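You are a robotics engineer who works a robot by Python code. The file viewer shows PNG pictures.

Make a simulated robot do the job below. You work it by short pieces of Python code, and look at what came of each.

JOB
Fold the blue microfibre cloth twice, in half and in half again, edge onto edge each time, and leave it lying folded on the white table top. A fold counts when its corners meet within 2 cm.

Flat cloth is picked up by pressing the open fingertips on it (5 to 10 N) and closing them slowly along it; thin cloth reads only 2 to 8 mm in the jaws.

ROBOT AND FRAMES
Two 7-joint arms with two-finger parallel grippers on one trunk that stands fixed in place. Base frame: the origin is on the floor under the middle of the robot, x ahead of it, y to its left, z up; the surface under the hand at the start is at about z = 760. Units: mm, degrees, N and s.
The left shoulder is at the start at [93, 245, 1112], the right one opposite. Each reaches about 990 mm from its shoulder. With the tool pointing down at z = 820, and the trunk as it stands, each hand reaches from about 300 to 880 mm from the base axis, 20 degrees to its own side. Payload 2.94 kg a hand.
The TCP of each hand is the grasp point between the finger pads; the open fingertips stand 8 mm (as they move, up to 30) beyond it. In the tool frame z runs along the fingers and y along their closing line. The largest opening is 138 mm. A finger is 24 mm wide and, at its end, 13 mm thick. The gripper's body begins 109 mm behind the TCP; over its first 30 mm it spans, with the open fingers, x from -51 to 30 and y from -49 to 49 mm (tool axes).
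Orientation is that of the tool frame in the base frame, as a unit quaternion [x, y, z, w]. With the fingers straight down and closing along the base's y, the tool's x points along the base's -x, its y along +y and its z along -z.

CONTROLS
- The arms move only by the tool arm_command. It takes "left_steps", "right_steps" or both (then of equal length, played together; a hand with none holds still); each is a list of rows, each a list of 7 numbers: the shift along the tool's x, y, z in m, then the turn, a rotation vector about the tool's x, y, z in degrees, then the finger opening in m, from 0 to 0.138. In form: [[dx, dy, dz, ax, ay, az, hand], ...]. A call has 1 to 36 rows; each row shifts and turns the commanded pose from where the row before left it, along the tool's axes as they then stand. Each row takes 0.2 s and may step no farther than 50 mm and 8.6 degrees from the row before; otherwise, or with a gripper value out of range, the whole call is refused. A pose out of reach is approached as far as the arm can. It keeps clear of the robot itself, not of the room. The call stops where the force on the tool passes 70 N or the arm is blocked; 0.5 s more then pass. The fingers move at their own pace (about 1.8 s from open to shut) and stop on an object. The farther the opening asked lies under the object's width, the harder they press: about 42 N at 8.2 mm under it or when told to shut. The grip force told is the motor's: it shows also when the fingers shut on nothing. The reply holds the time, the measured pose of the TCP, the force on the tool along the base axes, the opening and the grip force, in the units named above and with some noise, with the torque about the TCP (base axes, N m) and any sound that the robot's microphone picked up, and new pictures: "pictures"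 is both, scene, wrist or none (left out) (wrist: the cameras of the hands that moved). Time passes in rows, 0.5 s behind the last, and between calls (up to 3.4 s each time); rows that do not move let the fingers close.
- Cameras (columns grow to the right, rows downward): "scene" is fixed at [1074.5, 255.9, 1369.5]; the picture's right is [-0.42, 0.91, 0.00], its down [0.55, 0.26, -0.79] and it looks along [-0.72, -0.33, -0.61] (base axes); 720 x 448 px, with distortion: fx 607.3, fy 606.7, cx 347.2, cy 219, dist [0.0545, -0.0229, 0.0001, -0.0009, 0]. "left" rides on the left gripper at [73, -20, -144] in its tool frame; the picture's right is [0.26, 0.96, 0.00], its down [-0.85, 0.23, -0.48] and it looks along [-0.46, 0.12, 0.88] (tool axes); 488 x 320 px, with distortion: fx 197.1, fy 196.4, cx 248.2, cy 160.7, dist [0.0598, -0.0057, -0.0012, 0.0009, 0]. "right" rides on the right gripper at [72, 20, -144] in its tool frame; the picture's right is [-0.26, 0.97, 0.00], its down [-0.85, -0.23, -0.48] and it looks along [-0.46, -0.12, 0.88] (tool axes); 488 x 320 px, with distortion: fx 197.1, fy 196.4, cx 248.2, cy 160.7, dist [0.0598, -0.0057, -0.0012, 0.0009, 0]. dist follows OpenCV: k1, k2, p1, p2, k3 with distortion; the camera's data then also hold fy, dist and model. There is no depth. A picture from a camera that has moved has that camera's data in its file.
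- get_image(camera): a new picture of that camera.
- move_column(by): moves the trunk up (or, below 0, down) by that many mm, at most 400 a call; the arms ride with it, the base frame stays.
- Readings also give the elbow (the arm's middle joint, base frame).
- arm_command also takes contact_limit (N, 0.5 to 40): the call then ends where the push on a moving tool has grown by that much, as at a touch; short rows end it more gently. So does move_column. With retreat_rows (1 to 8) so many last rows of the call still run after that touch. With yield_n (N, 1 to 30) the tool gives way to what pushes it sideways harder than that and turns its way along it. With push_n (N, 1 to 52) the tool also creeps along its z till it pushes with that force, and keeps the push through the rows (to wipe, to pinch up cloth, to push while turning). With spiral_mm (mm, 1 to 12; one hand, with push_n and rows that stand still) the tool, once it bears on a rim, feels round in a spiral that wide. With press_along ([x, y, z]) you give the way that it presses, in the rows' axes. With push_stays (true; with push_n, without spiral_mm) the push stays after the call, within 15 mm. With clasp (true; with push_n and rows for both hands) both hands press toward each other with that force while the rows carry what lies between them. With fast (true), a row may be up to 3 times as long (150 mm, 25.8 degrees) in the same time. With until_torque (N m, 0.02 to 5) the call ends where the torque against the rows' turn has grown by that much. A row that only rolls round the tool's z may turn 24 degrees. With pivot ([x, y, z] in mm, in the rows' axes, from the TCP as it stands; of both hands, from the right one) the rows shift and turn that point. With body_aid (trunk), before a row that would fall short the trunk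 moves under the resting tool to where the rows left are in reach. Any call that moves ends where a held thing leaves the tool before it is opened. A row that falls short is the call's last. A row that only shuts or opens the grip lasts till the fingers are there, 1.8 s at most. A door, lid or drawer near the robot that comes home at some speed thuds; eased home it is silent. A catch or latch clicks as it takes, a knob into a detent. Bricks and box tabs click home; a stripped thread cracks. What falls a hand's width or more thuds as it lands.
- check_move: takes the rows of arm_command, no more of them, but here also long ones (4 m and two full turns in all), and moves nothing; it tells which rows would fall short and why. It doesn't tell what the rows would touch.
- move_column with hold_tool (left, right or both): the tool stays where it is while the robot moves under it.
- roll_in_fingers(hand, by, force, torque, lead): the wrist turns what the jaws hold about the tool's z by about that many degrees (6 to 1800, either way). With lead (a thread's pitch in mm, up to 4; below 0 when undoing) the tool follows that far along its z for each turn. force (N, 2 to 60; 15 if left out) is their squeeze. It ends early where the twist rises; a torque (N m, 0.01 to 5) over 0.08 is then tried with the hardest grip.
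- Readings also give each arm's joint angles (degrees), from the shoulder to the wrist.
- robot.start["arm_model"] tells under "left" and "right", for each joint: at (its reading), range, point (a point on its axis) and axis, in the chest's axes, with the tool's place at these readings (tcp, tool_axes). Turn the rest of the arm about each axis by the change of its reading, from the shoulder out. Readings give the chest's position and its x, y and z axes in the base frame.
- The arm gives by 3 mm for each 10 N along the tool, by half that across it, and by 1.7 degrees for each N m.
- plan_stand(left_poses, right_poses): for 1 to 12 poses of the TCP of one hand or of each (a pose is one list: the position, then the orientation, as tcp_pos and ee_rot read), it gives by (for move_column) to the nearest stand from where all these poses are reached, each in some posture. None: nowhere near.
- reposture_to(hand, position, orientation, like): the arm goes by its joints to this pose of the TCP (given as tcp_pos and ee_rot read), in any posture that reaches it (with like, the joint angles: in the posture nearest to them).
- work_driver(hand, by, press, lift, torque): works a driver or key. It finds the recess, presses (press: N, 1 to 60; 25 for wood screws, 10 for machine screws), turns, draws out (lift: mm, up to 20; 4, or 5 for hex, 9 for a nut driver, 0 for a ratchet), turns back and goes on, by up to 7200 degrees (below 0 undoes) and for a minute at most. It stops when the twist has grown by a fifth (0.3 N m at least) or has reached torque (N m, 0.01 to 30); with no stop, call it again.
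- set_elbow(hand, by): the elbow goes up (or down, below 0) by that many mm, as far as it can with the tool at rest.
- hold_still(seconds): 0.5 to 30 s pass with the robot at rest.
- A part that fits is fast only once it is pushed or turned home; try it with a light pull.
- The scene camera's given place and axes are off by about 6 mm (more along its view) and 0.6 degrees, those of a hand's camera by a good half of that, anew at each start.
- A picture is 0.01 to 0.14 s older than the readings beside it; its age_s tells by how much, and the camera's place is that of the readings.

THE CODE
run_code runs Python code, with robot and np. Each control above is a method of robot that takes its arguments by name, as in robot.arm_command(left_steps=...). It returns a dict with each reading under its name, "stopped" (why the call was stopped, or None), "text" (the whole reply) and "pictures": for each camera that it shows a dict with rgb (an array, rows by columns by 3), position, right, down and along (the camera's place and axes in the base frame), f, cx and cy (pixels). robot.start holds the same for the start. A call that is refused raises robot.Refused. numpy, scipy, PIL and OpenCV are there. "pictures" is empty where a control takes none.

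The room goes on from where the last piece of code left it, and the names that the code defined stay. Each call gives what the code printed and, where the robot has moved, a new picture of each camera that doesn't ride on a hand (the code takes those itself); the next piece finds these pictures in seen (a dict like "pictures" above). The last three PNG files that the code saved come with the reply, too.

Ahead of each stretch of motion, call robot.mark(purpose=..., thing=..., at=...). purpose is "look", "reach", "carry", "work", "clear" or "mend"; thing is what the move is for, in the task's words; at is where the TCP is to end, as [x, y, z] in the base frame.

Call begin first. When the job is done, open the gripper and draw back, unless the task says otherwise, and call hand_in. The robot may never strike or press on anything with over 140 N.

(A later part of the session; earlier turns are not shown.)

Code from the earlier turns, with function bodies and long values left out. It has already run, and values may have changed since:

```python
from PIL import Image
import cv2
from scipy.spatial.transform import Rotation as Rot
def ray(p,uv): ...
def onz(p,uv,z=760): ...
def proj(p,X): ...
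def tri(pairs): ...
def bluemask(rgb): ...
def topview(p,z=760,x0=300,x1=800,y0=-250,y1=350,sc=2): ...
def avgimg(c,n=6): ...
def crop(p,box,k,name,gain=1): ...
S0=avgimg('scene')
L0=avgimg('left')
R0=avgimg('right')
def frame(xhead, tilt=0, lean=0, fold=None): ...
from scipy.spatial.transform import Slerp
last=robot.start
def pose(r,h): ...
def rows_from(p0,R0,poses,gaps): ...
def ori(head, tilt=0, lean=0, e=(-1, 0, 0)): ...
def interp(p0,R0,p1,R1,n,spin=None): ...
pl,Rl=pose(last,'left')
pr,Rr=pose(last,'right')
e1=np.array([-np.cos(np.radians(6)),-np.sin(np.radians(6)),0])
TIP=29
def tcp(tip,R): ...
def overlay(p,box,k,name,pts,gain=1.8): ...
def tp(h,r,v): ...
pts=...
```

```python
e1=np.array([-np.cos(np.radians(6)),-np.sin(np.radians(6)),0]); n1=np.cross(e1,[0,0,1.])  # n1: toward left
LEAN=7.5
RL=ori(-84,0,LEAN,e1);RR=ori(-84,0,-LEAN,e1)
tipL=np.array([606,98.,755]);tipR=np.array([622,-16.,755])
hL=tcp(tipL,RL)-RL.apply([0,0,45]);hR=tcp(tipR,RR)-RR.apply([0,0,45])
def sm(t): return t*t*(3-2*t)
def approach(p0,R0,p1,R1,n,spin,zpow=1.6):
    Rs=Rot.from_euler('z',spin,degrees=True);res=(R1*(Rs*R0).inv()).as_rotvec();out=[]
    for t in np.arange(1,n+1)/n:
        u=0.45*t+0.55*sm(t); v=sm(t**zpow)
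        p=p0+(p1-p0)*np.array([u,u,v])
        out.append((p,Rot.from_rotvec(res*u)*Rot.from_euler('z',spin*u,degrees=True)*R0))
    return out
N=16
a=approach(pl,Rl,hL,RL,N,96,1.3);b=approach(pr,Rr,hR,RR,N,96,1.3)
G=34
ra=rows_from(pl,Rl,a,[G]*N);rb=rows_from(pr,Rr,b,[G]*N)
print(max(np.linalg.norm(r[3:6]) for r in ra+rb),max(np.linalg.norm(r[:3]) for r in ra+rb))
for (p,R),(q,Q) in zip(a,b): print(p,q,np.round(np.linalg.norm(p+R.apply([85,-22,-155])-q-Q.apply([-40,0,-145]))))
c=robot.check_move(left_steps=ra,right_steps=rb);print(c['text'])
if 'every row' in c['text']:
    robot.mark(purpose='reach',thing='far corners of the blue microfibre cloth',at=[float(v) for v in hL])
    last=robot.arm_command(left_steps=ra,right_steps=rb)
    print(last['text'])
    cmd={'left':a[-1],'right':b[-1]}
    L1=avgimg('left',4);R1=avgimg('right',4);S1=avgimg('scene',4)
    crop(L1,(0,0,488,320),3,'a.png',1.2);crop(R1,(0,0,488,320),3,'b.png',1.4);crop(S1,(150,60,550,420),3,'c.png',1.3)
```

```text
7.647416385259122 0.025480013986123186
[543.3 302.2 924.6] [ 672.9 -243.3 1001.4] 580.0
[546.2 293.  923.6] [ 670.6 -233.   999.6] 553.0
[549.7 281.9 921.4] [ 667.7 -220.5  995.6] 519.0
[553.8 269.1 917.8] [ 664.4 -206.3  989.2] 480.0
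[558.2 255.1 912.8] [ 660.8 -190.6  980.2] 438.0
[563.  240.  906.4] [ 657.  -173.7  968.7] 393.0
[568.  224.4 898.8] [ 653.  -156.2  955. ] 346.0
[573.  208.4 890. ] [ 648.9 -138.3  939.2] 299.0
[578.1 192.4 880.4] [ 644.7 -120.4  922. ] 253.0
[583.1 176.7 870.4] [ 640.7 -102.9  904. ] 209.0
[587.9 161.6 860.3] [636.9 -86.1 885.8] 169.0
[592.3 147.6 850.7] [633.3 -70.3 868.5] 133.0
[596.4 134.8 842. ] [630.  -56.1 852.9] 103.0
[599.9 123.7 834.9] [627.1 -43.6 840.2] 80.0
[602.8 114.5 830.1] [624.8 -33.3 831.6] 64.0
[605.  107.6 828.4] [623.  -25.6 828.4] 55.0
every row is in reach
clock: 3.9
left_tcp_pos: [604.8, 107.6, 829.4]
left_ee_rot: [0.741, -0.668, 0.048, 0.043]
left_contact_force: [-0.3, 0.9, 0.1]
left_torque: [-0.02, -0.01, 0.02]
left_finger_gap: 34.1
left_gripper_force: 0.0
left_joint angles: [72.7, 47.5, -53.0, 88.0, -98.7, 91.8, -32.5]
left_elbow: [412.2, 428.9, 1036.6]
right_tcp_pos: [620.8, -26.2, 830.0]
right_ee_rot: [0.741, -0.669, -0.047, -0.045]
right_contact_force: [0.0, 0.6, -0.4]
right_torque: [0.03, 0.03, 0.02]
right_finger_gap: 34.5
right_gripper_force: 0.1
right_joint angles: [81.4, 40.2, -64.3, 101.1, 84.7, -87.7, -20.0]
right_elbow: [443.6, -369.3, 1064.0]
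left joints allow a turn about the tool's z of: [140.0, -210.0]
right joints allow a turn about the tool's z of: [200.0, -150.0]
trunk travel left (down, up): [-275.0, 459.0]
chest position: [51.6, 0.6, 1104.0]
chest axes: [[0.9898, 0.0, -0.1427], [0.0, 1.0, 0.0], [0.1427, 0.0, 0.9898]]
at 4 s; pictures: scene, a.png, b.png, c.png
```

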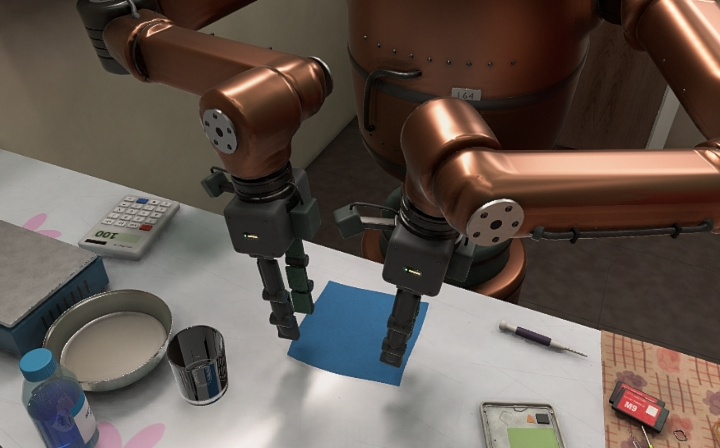

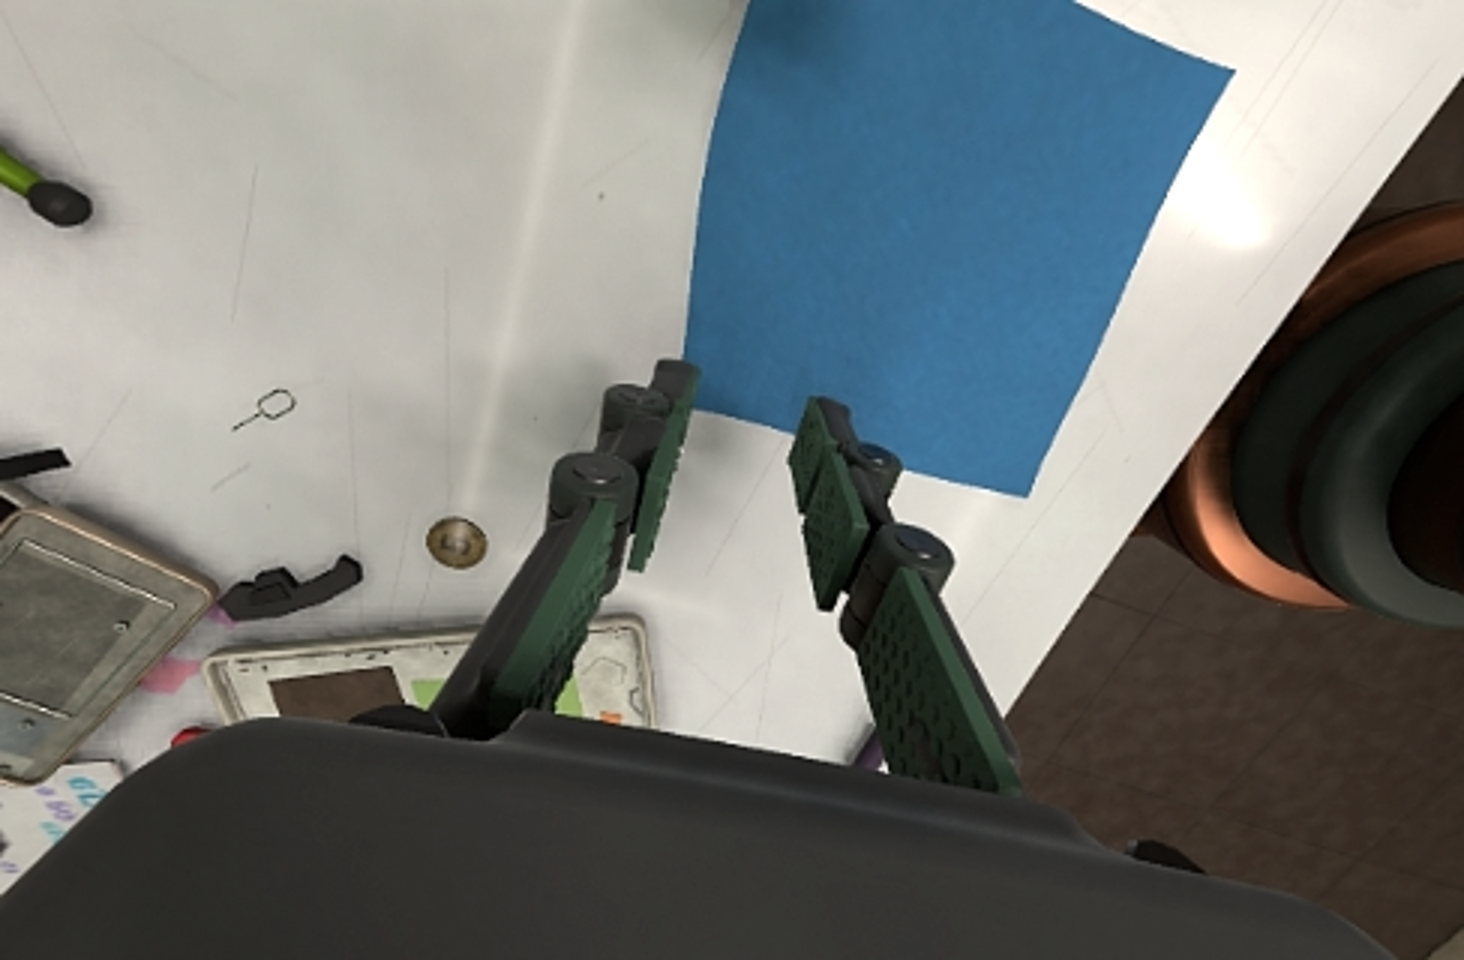

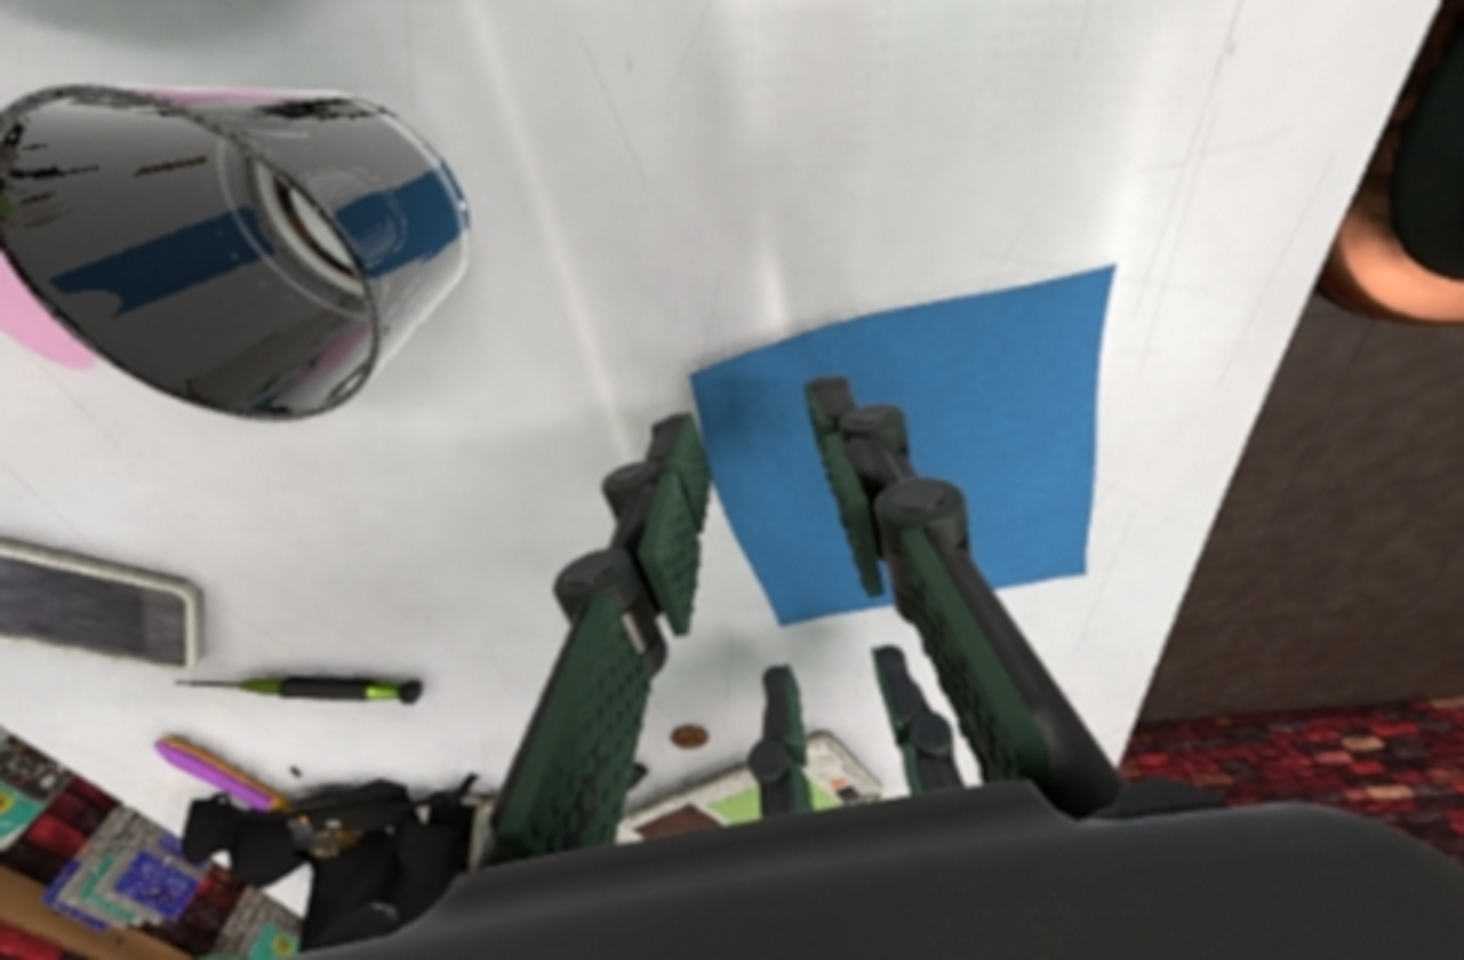

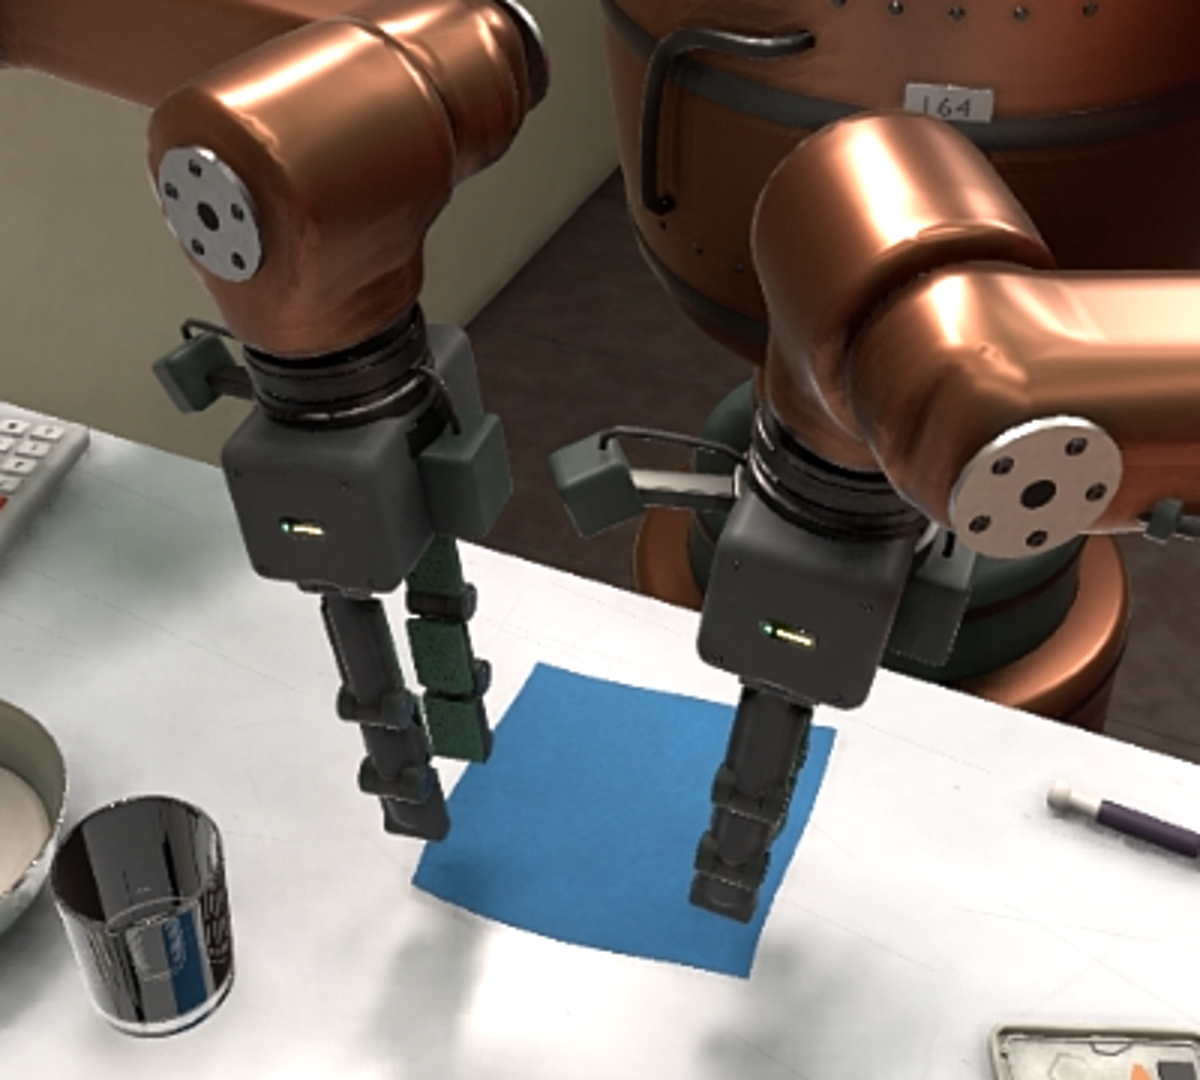

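```python
u3=lambda x,y:np.array([x,y])/3-1/3
u2=lambda x,y:np.array([x,y])/2-.25
obs={'A':[(L1,u3(1236,69)),(R1,u3(1116,264)),(S0,np.array([275+379/7,270+72/7])-.5)],
'B':[(L1,u3(1029,498)),(R1,u3(1085,573)),(L0,np.array([704/7,72/7])-.5),(S0,np.array([275+1078/7,270+232/7])-.5)],
'C':[(R1,u3(781,626)),(L0,u2(236,247)),(S0,np.array([275+872/7,270+816/7])-.5)],
'D':[(R1,u3(691,375)),(L0,np.array([74/7,769/7])-.5),(R0,u2(759,81)),(S0,np.array([275+84/7,270+592/7])-.5)],
'coin':[(L1,u3(457,542)),(R1,u3(689,737)),(L0,u2(345,340))]}
for k,v in obs.items():
    print(k,tri(v),tri(v[:-1])[0])
from scipy.optimize import least_squares
camof={id(L0):0,id(L1):0,id(R0):1,id(R1):1,id(S0):2,id(S1):2}
def corr(p,c):
    M=np.stack([p['right'],p['down'],p['along']],1)
    M2=M@Rot.from_rotvec(np.radians(c[3:])).as_matrix()
    q=dict(p);q['position']=p['position']+M@c[:3];q['right'],q['down'],q['along']=M2.T
    return q
names=list(obs)
def res(x):
    C=x[:18].reshape(3,6);X=x[18:].reshape(-1,3);r=[]
    for k,Xk in zip(names,X):
        for p,uv in obs[k]: r+=list((proj(corr(p,C[camof[id(p)]]),Xk)[0]-uv)/0.5)
    r+=list((C/np.array([[2,2,2.5,.25,.25,.25]]*2+[[4,4,6,.4,.4,.4]])).ravel())
    return np.array(r)
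x0=np.concatenate([np.zeros(18)]+[tri(obs[k])[0] for k in names])
sol=least_squares(res,x0);CAL=sol.x[:18].reshape(3,6);print(np.round(CAL,2).tolist());print(dict(zip(names,sol.x[18:].reshape(-1,3))),sol.cost)
for h,p,n in (('left',corr(L1,CAL[0]),'a.png'),('right',corr(R1,CAL[1]),'b.png')):
    pts=[(str(z),tp(h,last,(x,y,z))) for x in (12,-12) for y in (17,-17) for z in (29,)]
    o='right' if h=='left' else 'left'
    pts+=[('o',tp(o,last,(x,y,29))) for x in (12,) for y in (17,-17)]
    overlay(p,(190,100,330,260),6,n,pts,1.5)
pts=[('',tp(h,last,(x,y,29))) for x in (12,-12) for y in (17,-17,-30) for h in ('left','right')]
overlay(corr(S1,CAL[2]),(250,260,450,400),6,'c.png',pts,1.5)
```

```text
A (array([498.3, -44.1, 760.3]), [array([-0.8,  5.5]), array([-5.5, -0.7]), array([-1.2, -2.6])]) [500.5 -45.5 766.7]
B (array([478.1, 103.1, 756.6]), [array([-0.1,  2.9]), array([-1.2, -2.4]), array([1.1, 2.3]), array([-0.7, -2.1])]) [478.1 102.3 758.2]
C (array([624.3, 116.4, 755.7]), [array([-0.4, -1.9]), array([2.4, 2.2]), array([ 0. , -3.6])]) [622.  115.2 759.5]
D (array([642. , -28.3, 759.3]), [array([-2.2,  0.3]), array([2.4, 1.8]), array([-2.2, -0.5]), array([ 1.9, -2.5])]) [640.5 -28.1 761.7]
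coin (array([691.4, 202.2, 756.7]), [array([2.1, 2.5]), array([-0.4, -1.8]), array([-0.8,  1.7])]) [690.1 193.7 765.9]
[[1.15, 4.51, 0.82, -0.1, -0.22, 0.21], [-2.8, -0.55, 1.33, -0.02, 0.06, -0.19], [-0.17, -2.05, 7.11, 0.08, 0.04, 0.17]]
{'A': array([496.5, -43.2, 759.5]), 'B': array([479.7, 104.1, 759. ]), 'C': array([625.7, 115.3, 758.4]), 'D': array([642.2, -29.7, 761.3]), 'coin': array([692.8, 203.9, 757.9])} 13.259676477889442
at 4 s; pictures: a.png, b.png, c.png
```

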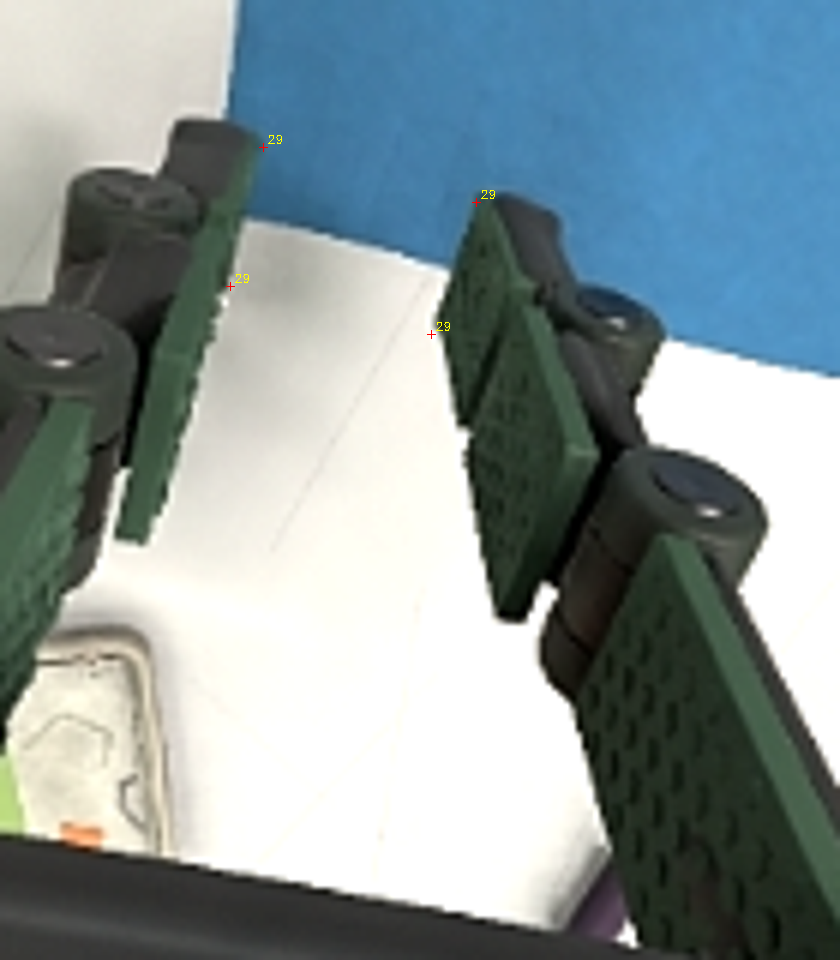

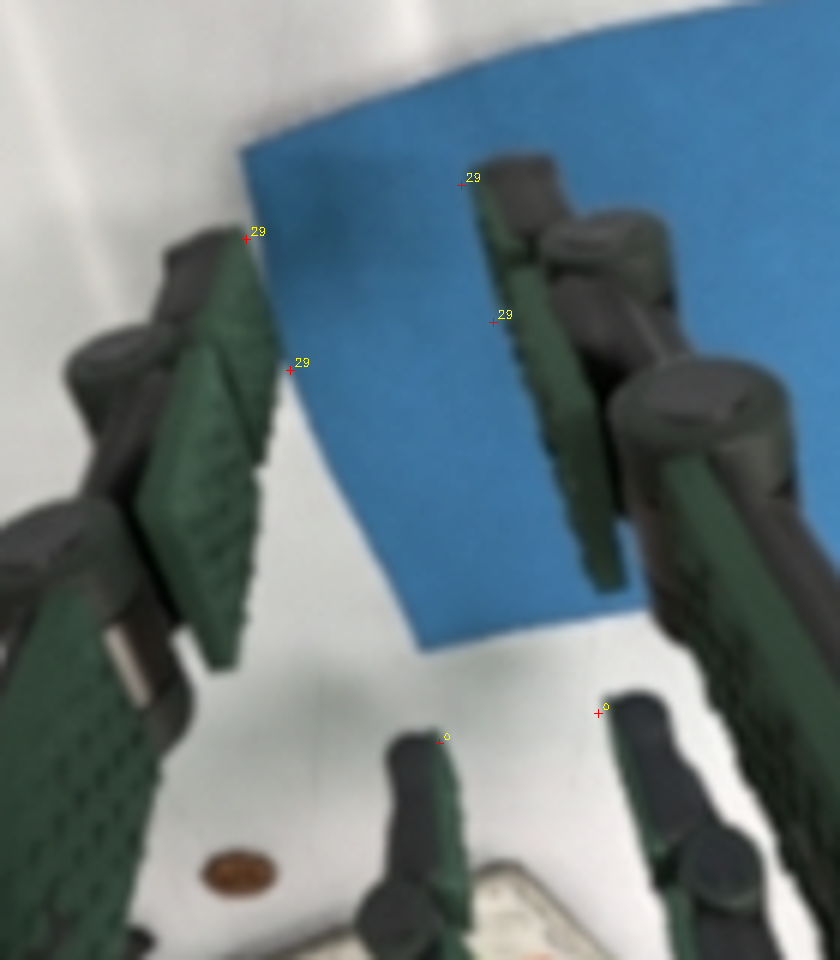

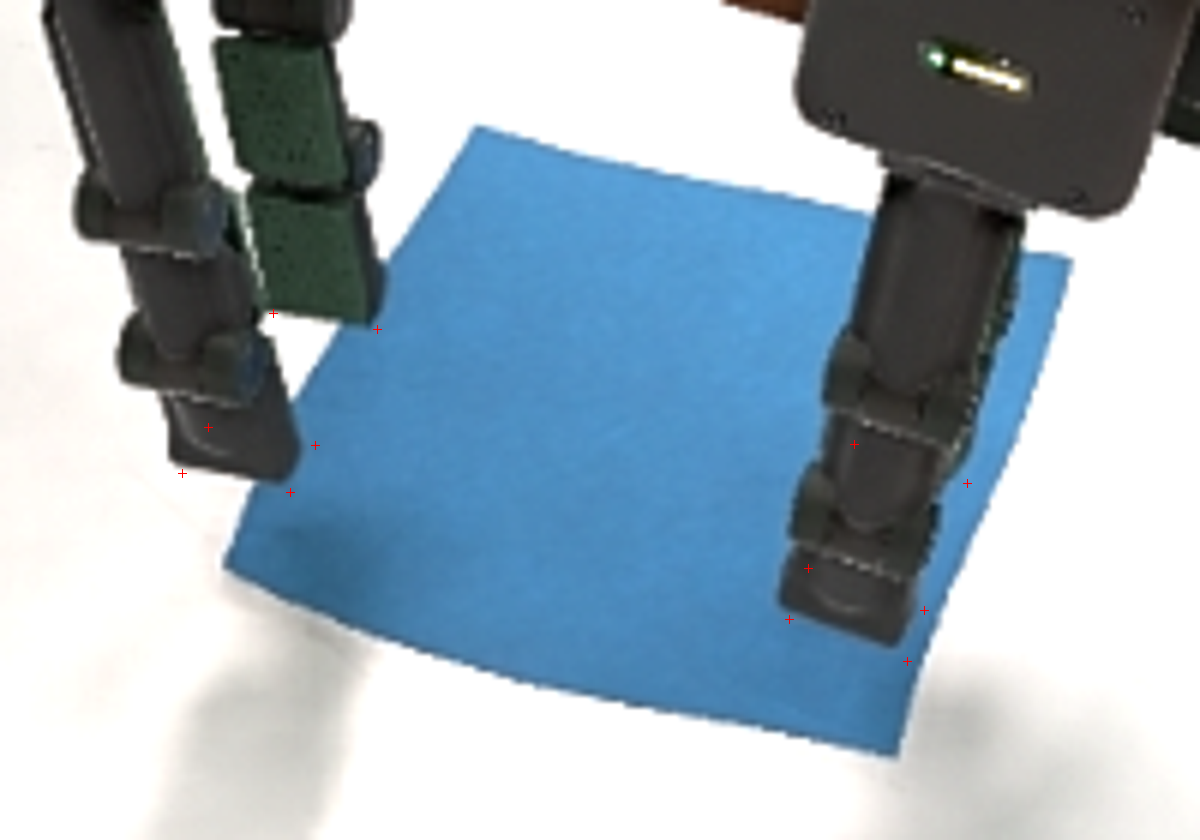

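```python
from scipy.ndimage import map_coordinates
CO=dict(zip(names,sol.x[18:].reshape(-1,3)))
def edge_profile(p,a,b,z=758.5,step=1.0):
    a=np.array([a[0],a[1],z]);b=np.array([b[0],b[1],z]);L=np.linalg.norm(b-a);t=(b-a)/L;nn=np.cross(t,[0,0,1.])
    cen=np.array([560,37,z]); 
    if (cen-a)@nn>0: nn=-nn
    ss=np.arange(2,L-2,step);oo=np.arange(-12,14,0.1);out=[]
    img=p['rgb'][...,0].astype(float)
    for s_ in ss:
        uv=proj(p,a+t*s_+nn*oo[:,None])
        if uv.min()<1 or uv[:,0].max()>img.shape[1]-2: out.append(np.nan);continue
        v=map_coordinates(img,[uv[:,1],uv[:,0]],order=1);lo=v[:20].mean();hi=v[-20:].mean()
        if hi-lo<50: out.append(np.nan);continue
        out.append(oo[np.argmax(v>(lo+hi)/2)])
    return ss,np.array(out)
W=np.full((900,1300,3),255,np.uint8)
for i,(e,f) in enumerate(('CD','DA','AB','BC')):
    for p,col in ((corr(L1,CAL[0]),(255,0,0)),(corr(R1,CAL[1]),(0,150,0)),(corr(S0,CAL[2]),(0,0,255))):
        ss,o=edge_profile(p,CO[e],CO[f])
        for s_,o_ in zip(ss,o):
            if np.isfinite(o_): cv2.circle(W,(int(40+s_*8),int(150+i*215-o_*18)),2,col,-1)
    cv2.line(W,(40,150+i*215),(1240,150+i*215),(0,0,0),1);cv2.putText(W,e+f,(5,150+i*215),0,0.6,(0,0,0),1)
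    for k in range(0,151,10): cv2.line(W,(40+k*8,150+i*215),(40+k*8,156+i*215),(0,0,0),1)
Image.fromarray(W).save('a.png')
```

```text
at 4 s; pictures: a.png
```

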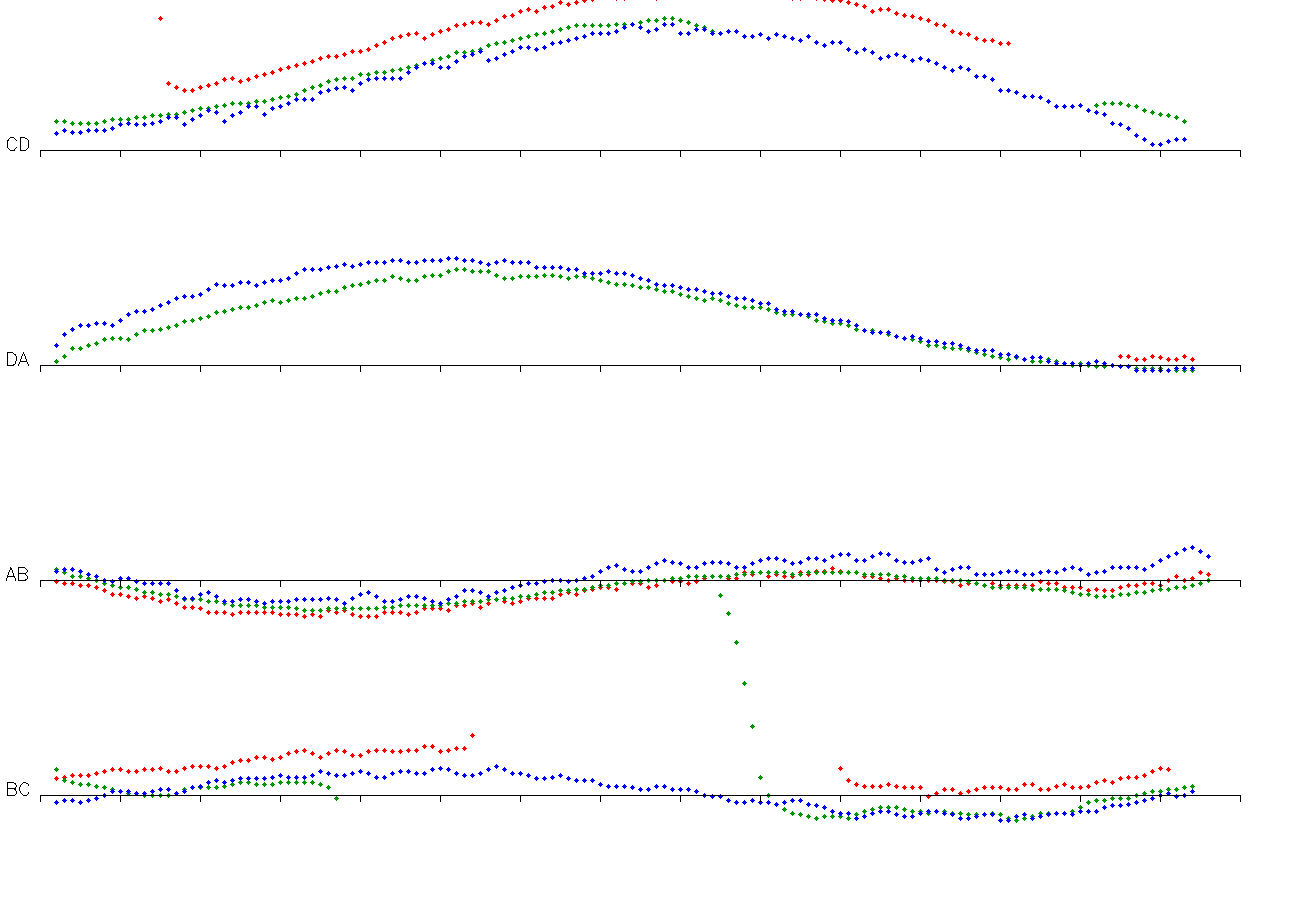

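```python
LEAN=6.5
RL=ori(-84,0,LEAN,e1);RR=ori(-84,0,-LEAN,e1)
tipL=np.array([611,96.7,765]);tipR=np.array([624.3,-15.5,765])
def ease(p0,R0,p1,R1,n):
    sl=Slerp([0,1],Rot.concatenate([R0,R1]))
    return [(p0+(p1-p0)*u,sl(u)) for u in [1-(1-t)**1.6 for t in np.arange(1,n+1)/n]]
a=ease(*cmd['left'],tcp(tipL,RL),RL,4);b=ease(*cmd['right'],tcp(tipR,RR),RR,4)
def show(r):
    for h in ('left','right'):
        p,R=pose(r,h);print(h,'tip',p+R.apply([0,0,TIP]),'F',r[h+'_contact_force'],'T',r[h+'_torque'],'gap',r[h+'_finger_gap'],'grip',r[h+'_gripper_force'])
    print('stopped',r['stopped'],'clock',r['clock'],[l for l in r['text'].split('\n') if not l.startswith(('left','right','chest','trunk','clock'))])
robot.mark(purpose='reach',thing='far corners of the blue microfibre cloth',at=[float(v) for v in tcp(tipL,RL)-[0,0,6]])
last=robot.arm_command(left_steps=rows_from(*cmd['left'],a,[G]*4),right_steps=rows_from(*cmd['right'],b,[G]*4));show(last)
cmd={'left':a[-1],'right':b[-1]}
st=[[0,0,0,0,0,0,G/1000]]*6
last=robot.arm_command(left_steps=st,right_steps=st,push_n=7);show(last)
def look(box=(150,60,380,260),sbox=(250,240,470,410)):
    global L,R_,S
    L=avgimg('left',3);R_=avgimg('right',3);S=avgimg('scene',3)
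    crop(L,box,5,'a.png',1.3);crop(R_,box,5,'b.png',1.4);crop(S,sbox,6,'c.png',1.2)
look((170,10,440,230))
```

```text
left tip [611.4  96.8 765.2] F [0.3, -0.1, 0.2] T [0.02, 0.01, 0.0] gap 34.1 grip 0.0
right tip [623.8 -15.9 766.7] F [-0.1, -0.5, -0.3] T [0.0, 0.03, 0.01] gap 34.5 grip 0.1
stopped None clock 5.2 []
left tip [610.6  95.8 763.4] F [-0.1, 1.4, 8.0] T [0.08, 0.07, 0.0] gap 34.1 grip 0.0
right tip [623.4 -16.1 762.6] F [-0.2, -1.4, 7.6] T [-0.06, 0.04, 0.03] gap 34.5 grip 0.0
stopped None clock 6.7 []
at 7 s; pictures: scene, a.png, b.png, c.png
```

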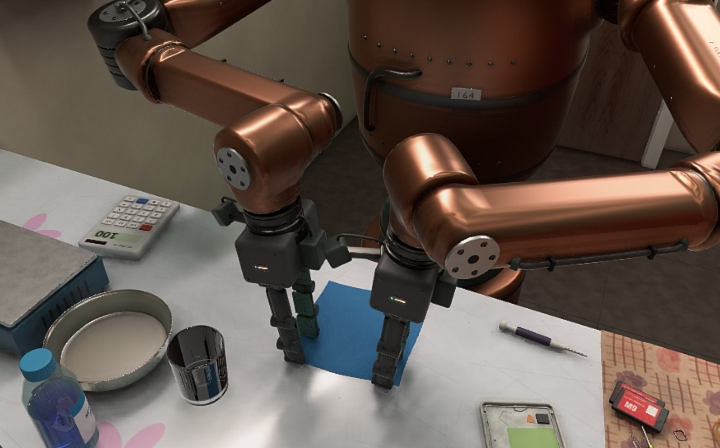

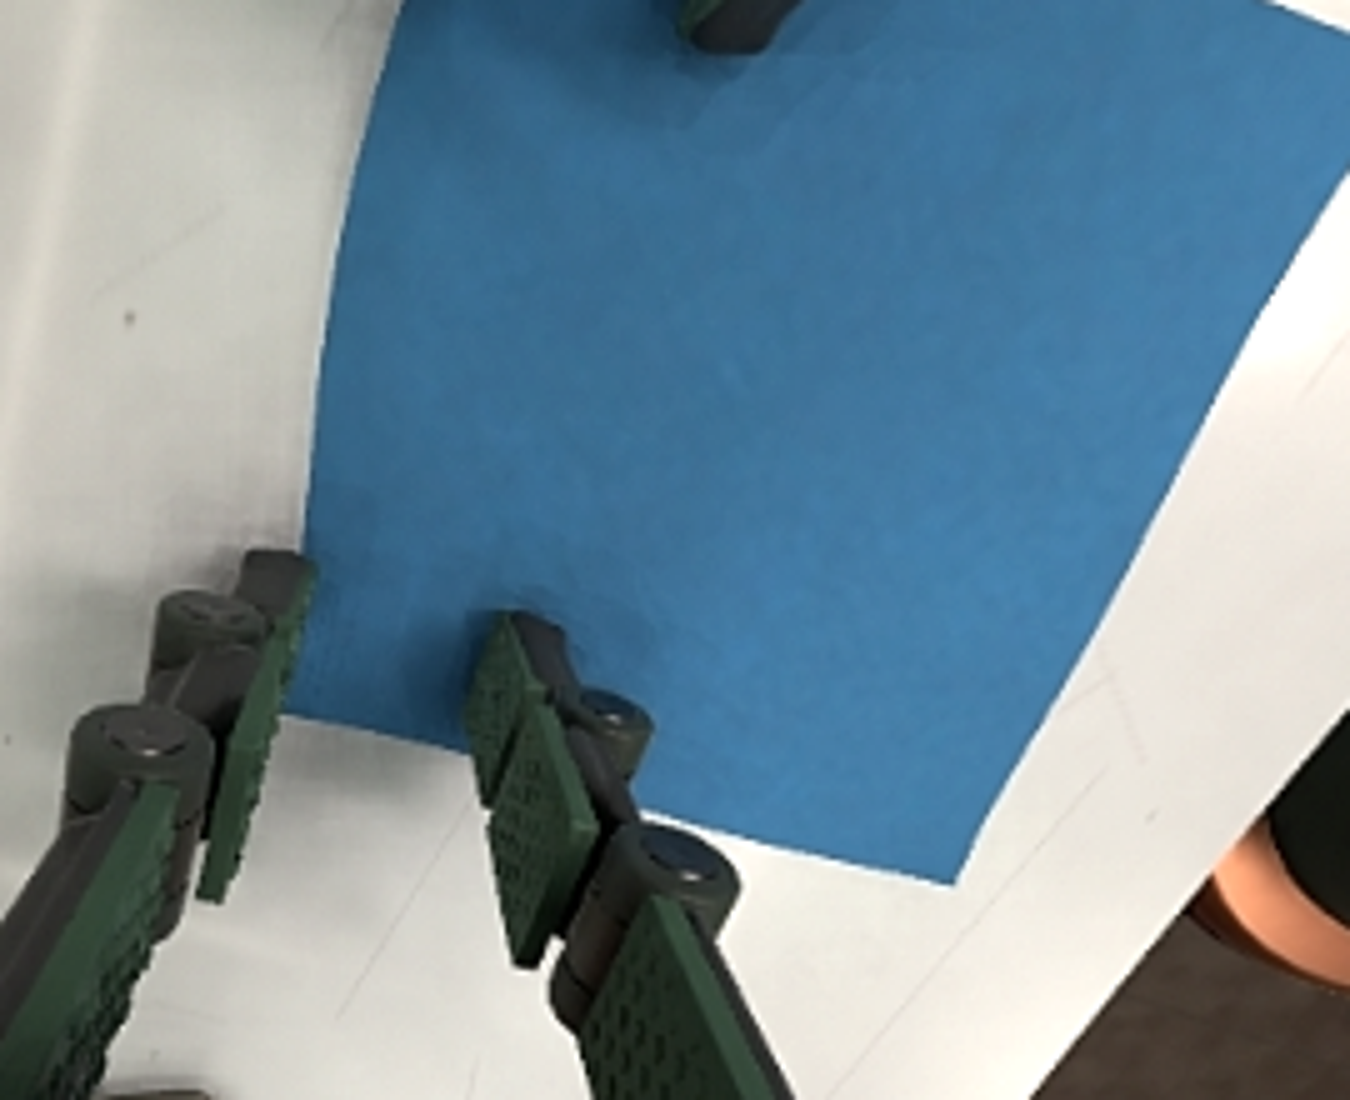

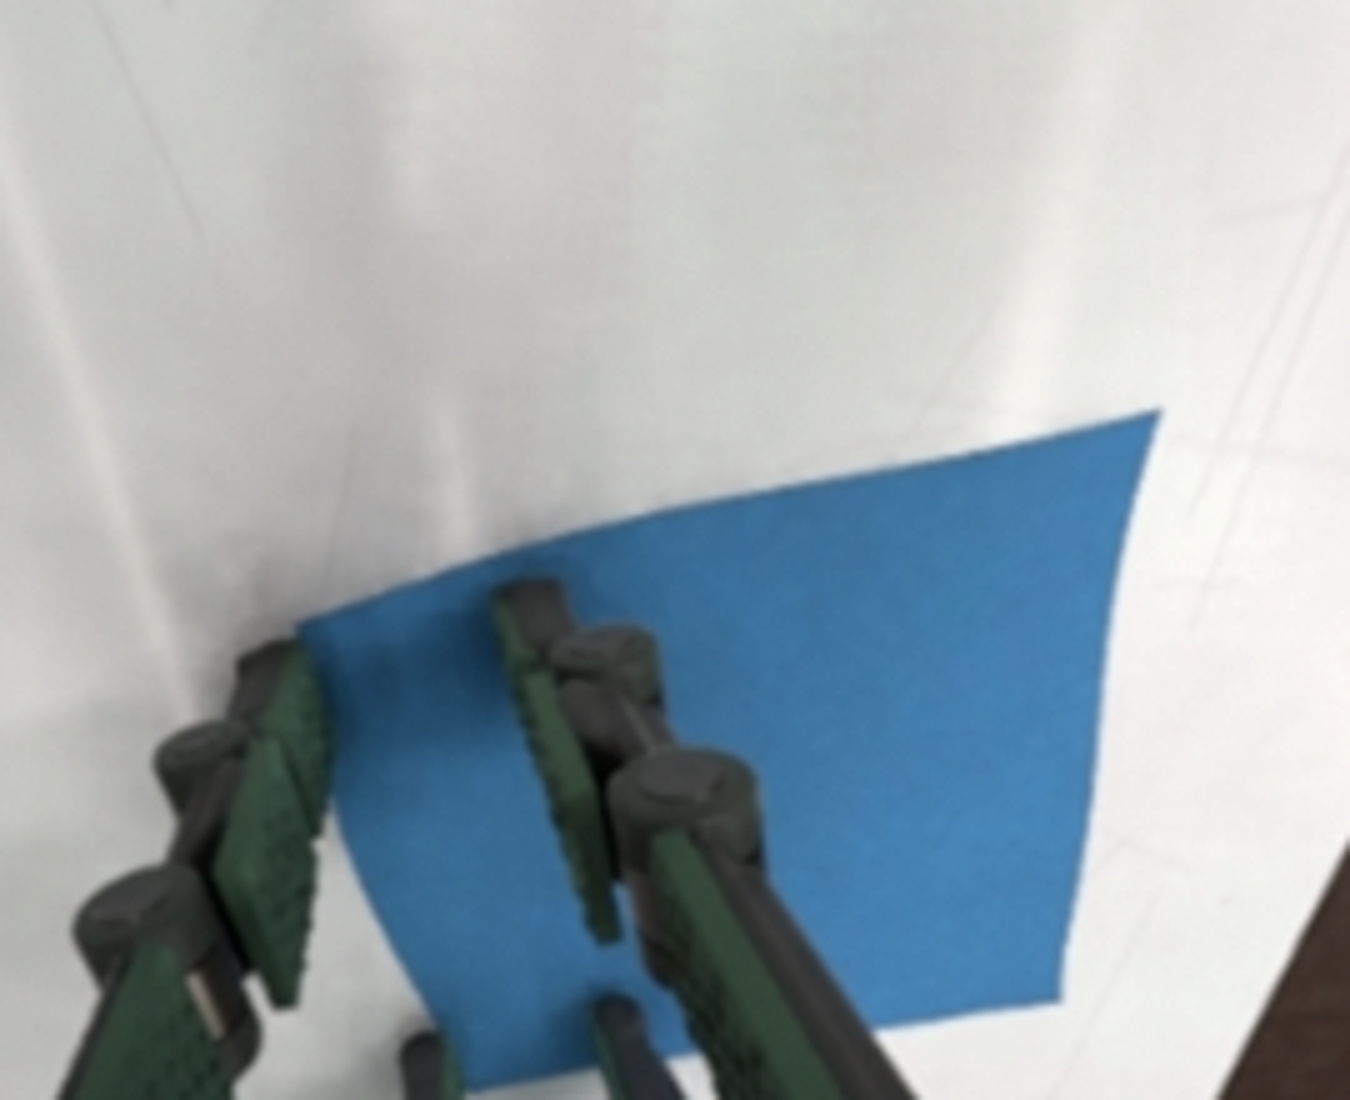

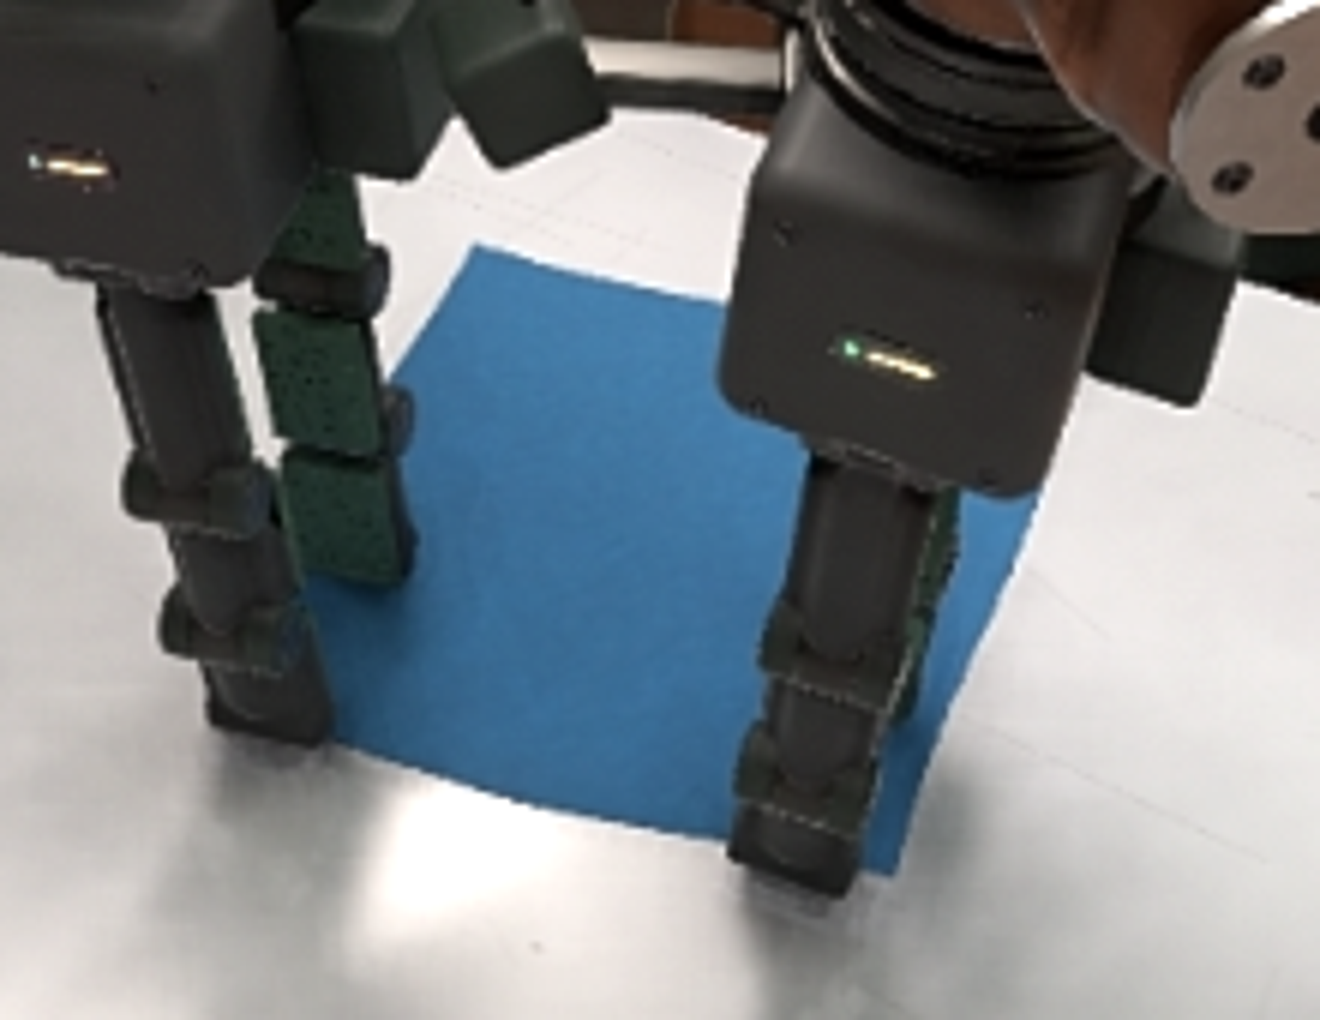

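```python
robot.mark(purpose='work',thing='blue microfibre cloth: pinch the far corners',at=[float(v) for v in last['left_tcp_pos']])
gs=list(np.linspace(34,0,11)[1:])+[0,0]
st=[[0,0,0,0,0,0,float(g)/1000] for g in gs]
last=robot.arm_command(left_steps=st,right_steps=st,push_n=7);show(last)
look((170,10,440,230))
```

```text
left tip [609.3  94.1 761.3] F [0.9, -1.1, 6.1] T [0.02, 0.06, -0.03] gap 1.3 grip 41.8
right tip [623.2 -14.6 760.9] F [-0.3, 0.5, 7.0] T [-0.02, 0.05, -0.04] gap 1.2 grip 42.4
stopped None clock 43.6 []
at 44 s; pictures: scene, a.png, b.png, c.png
```

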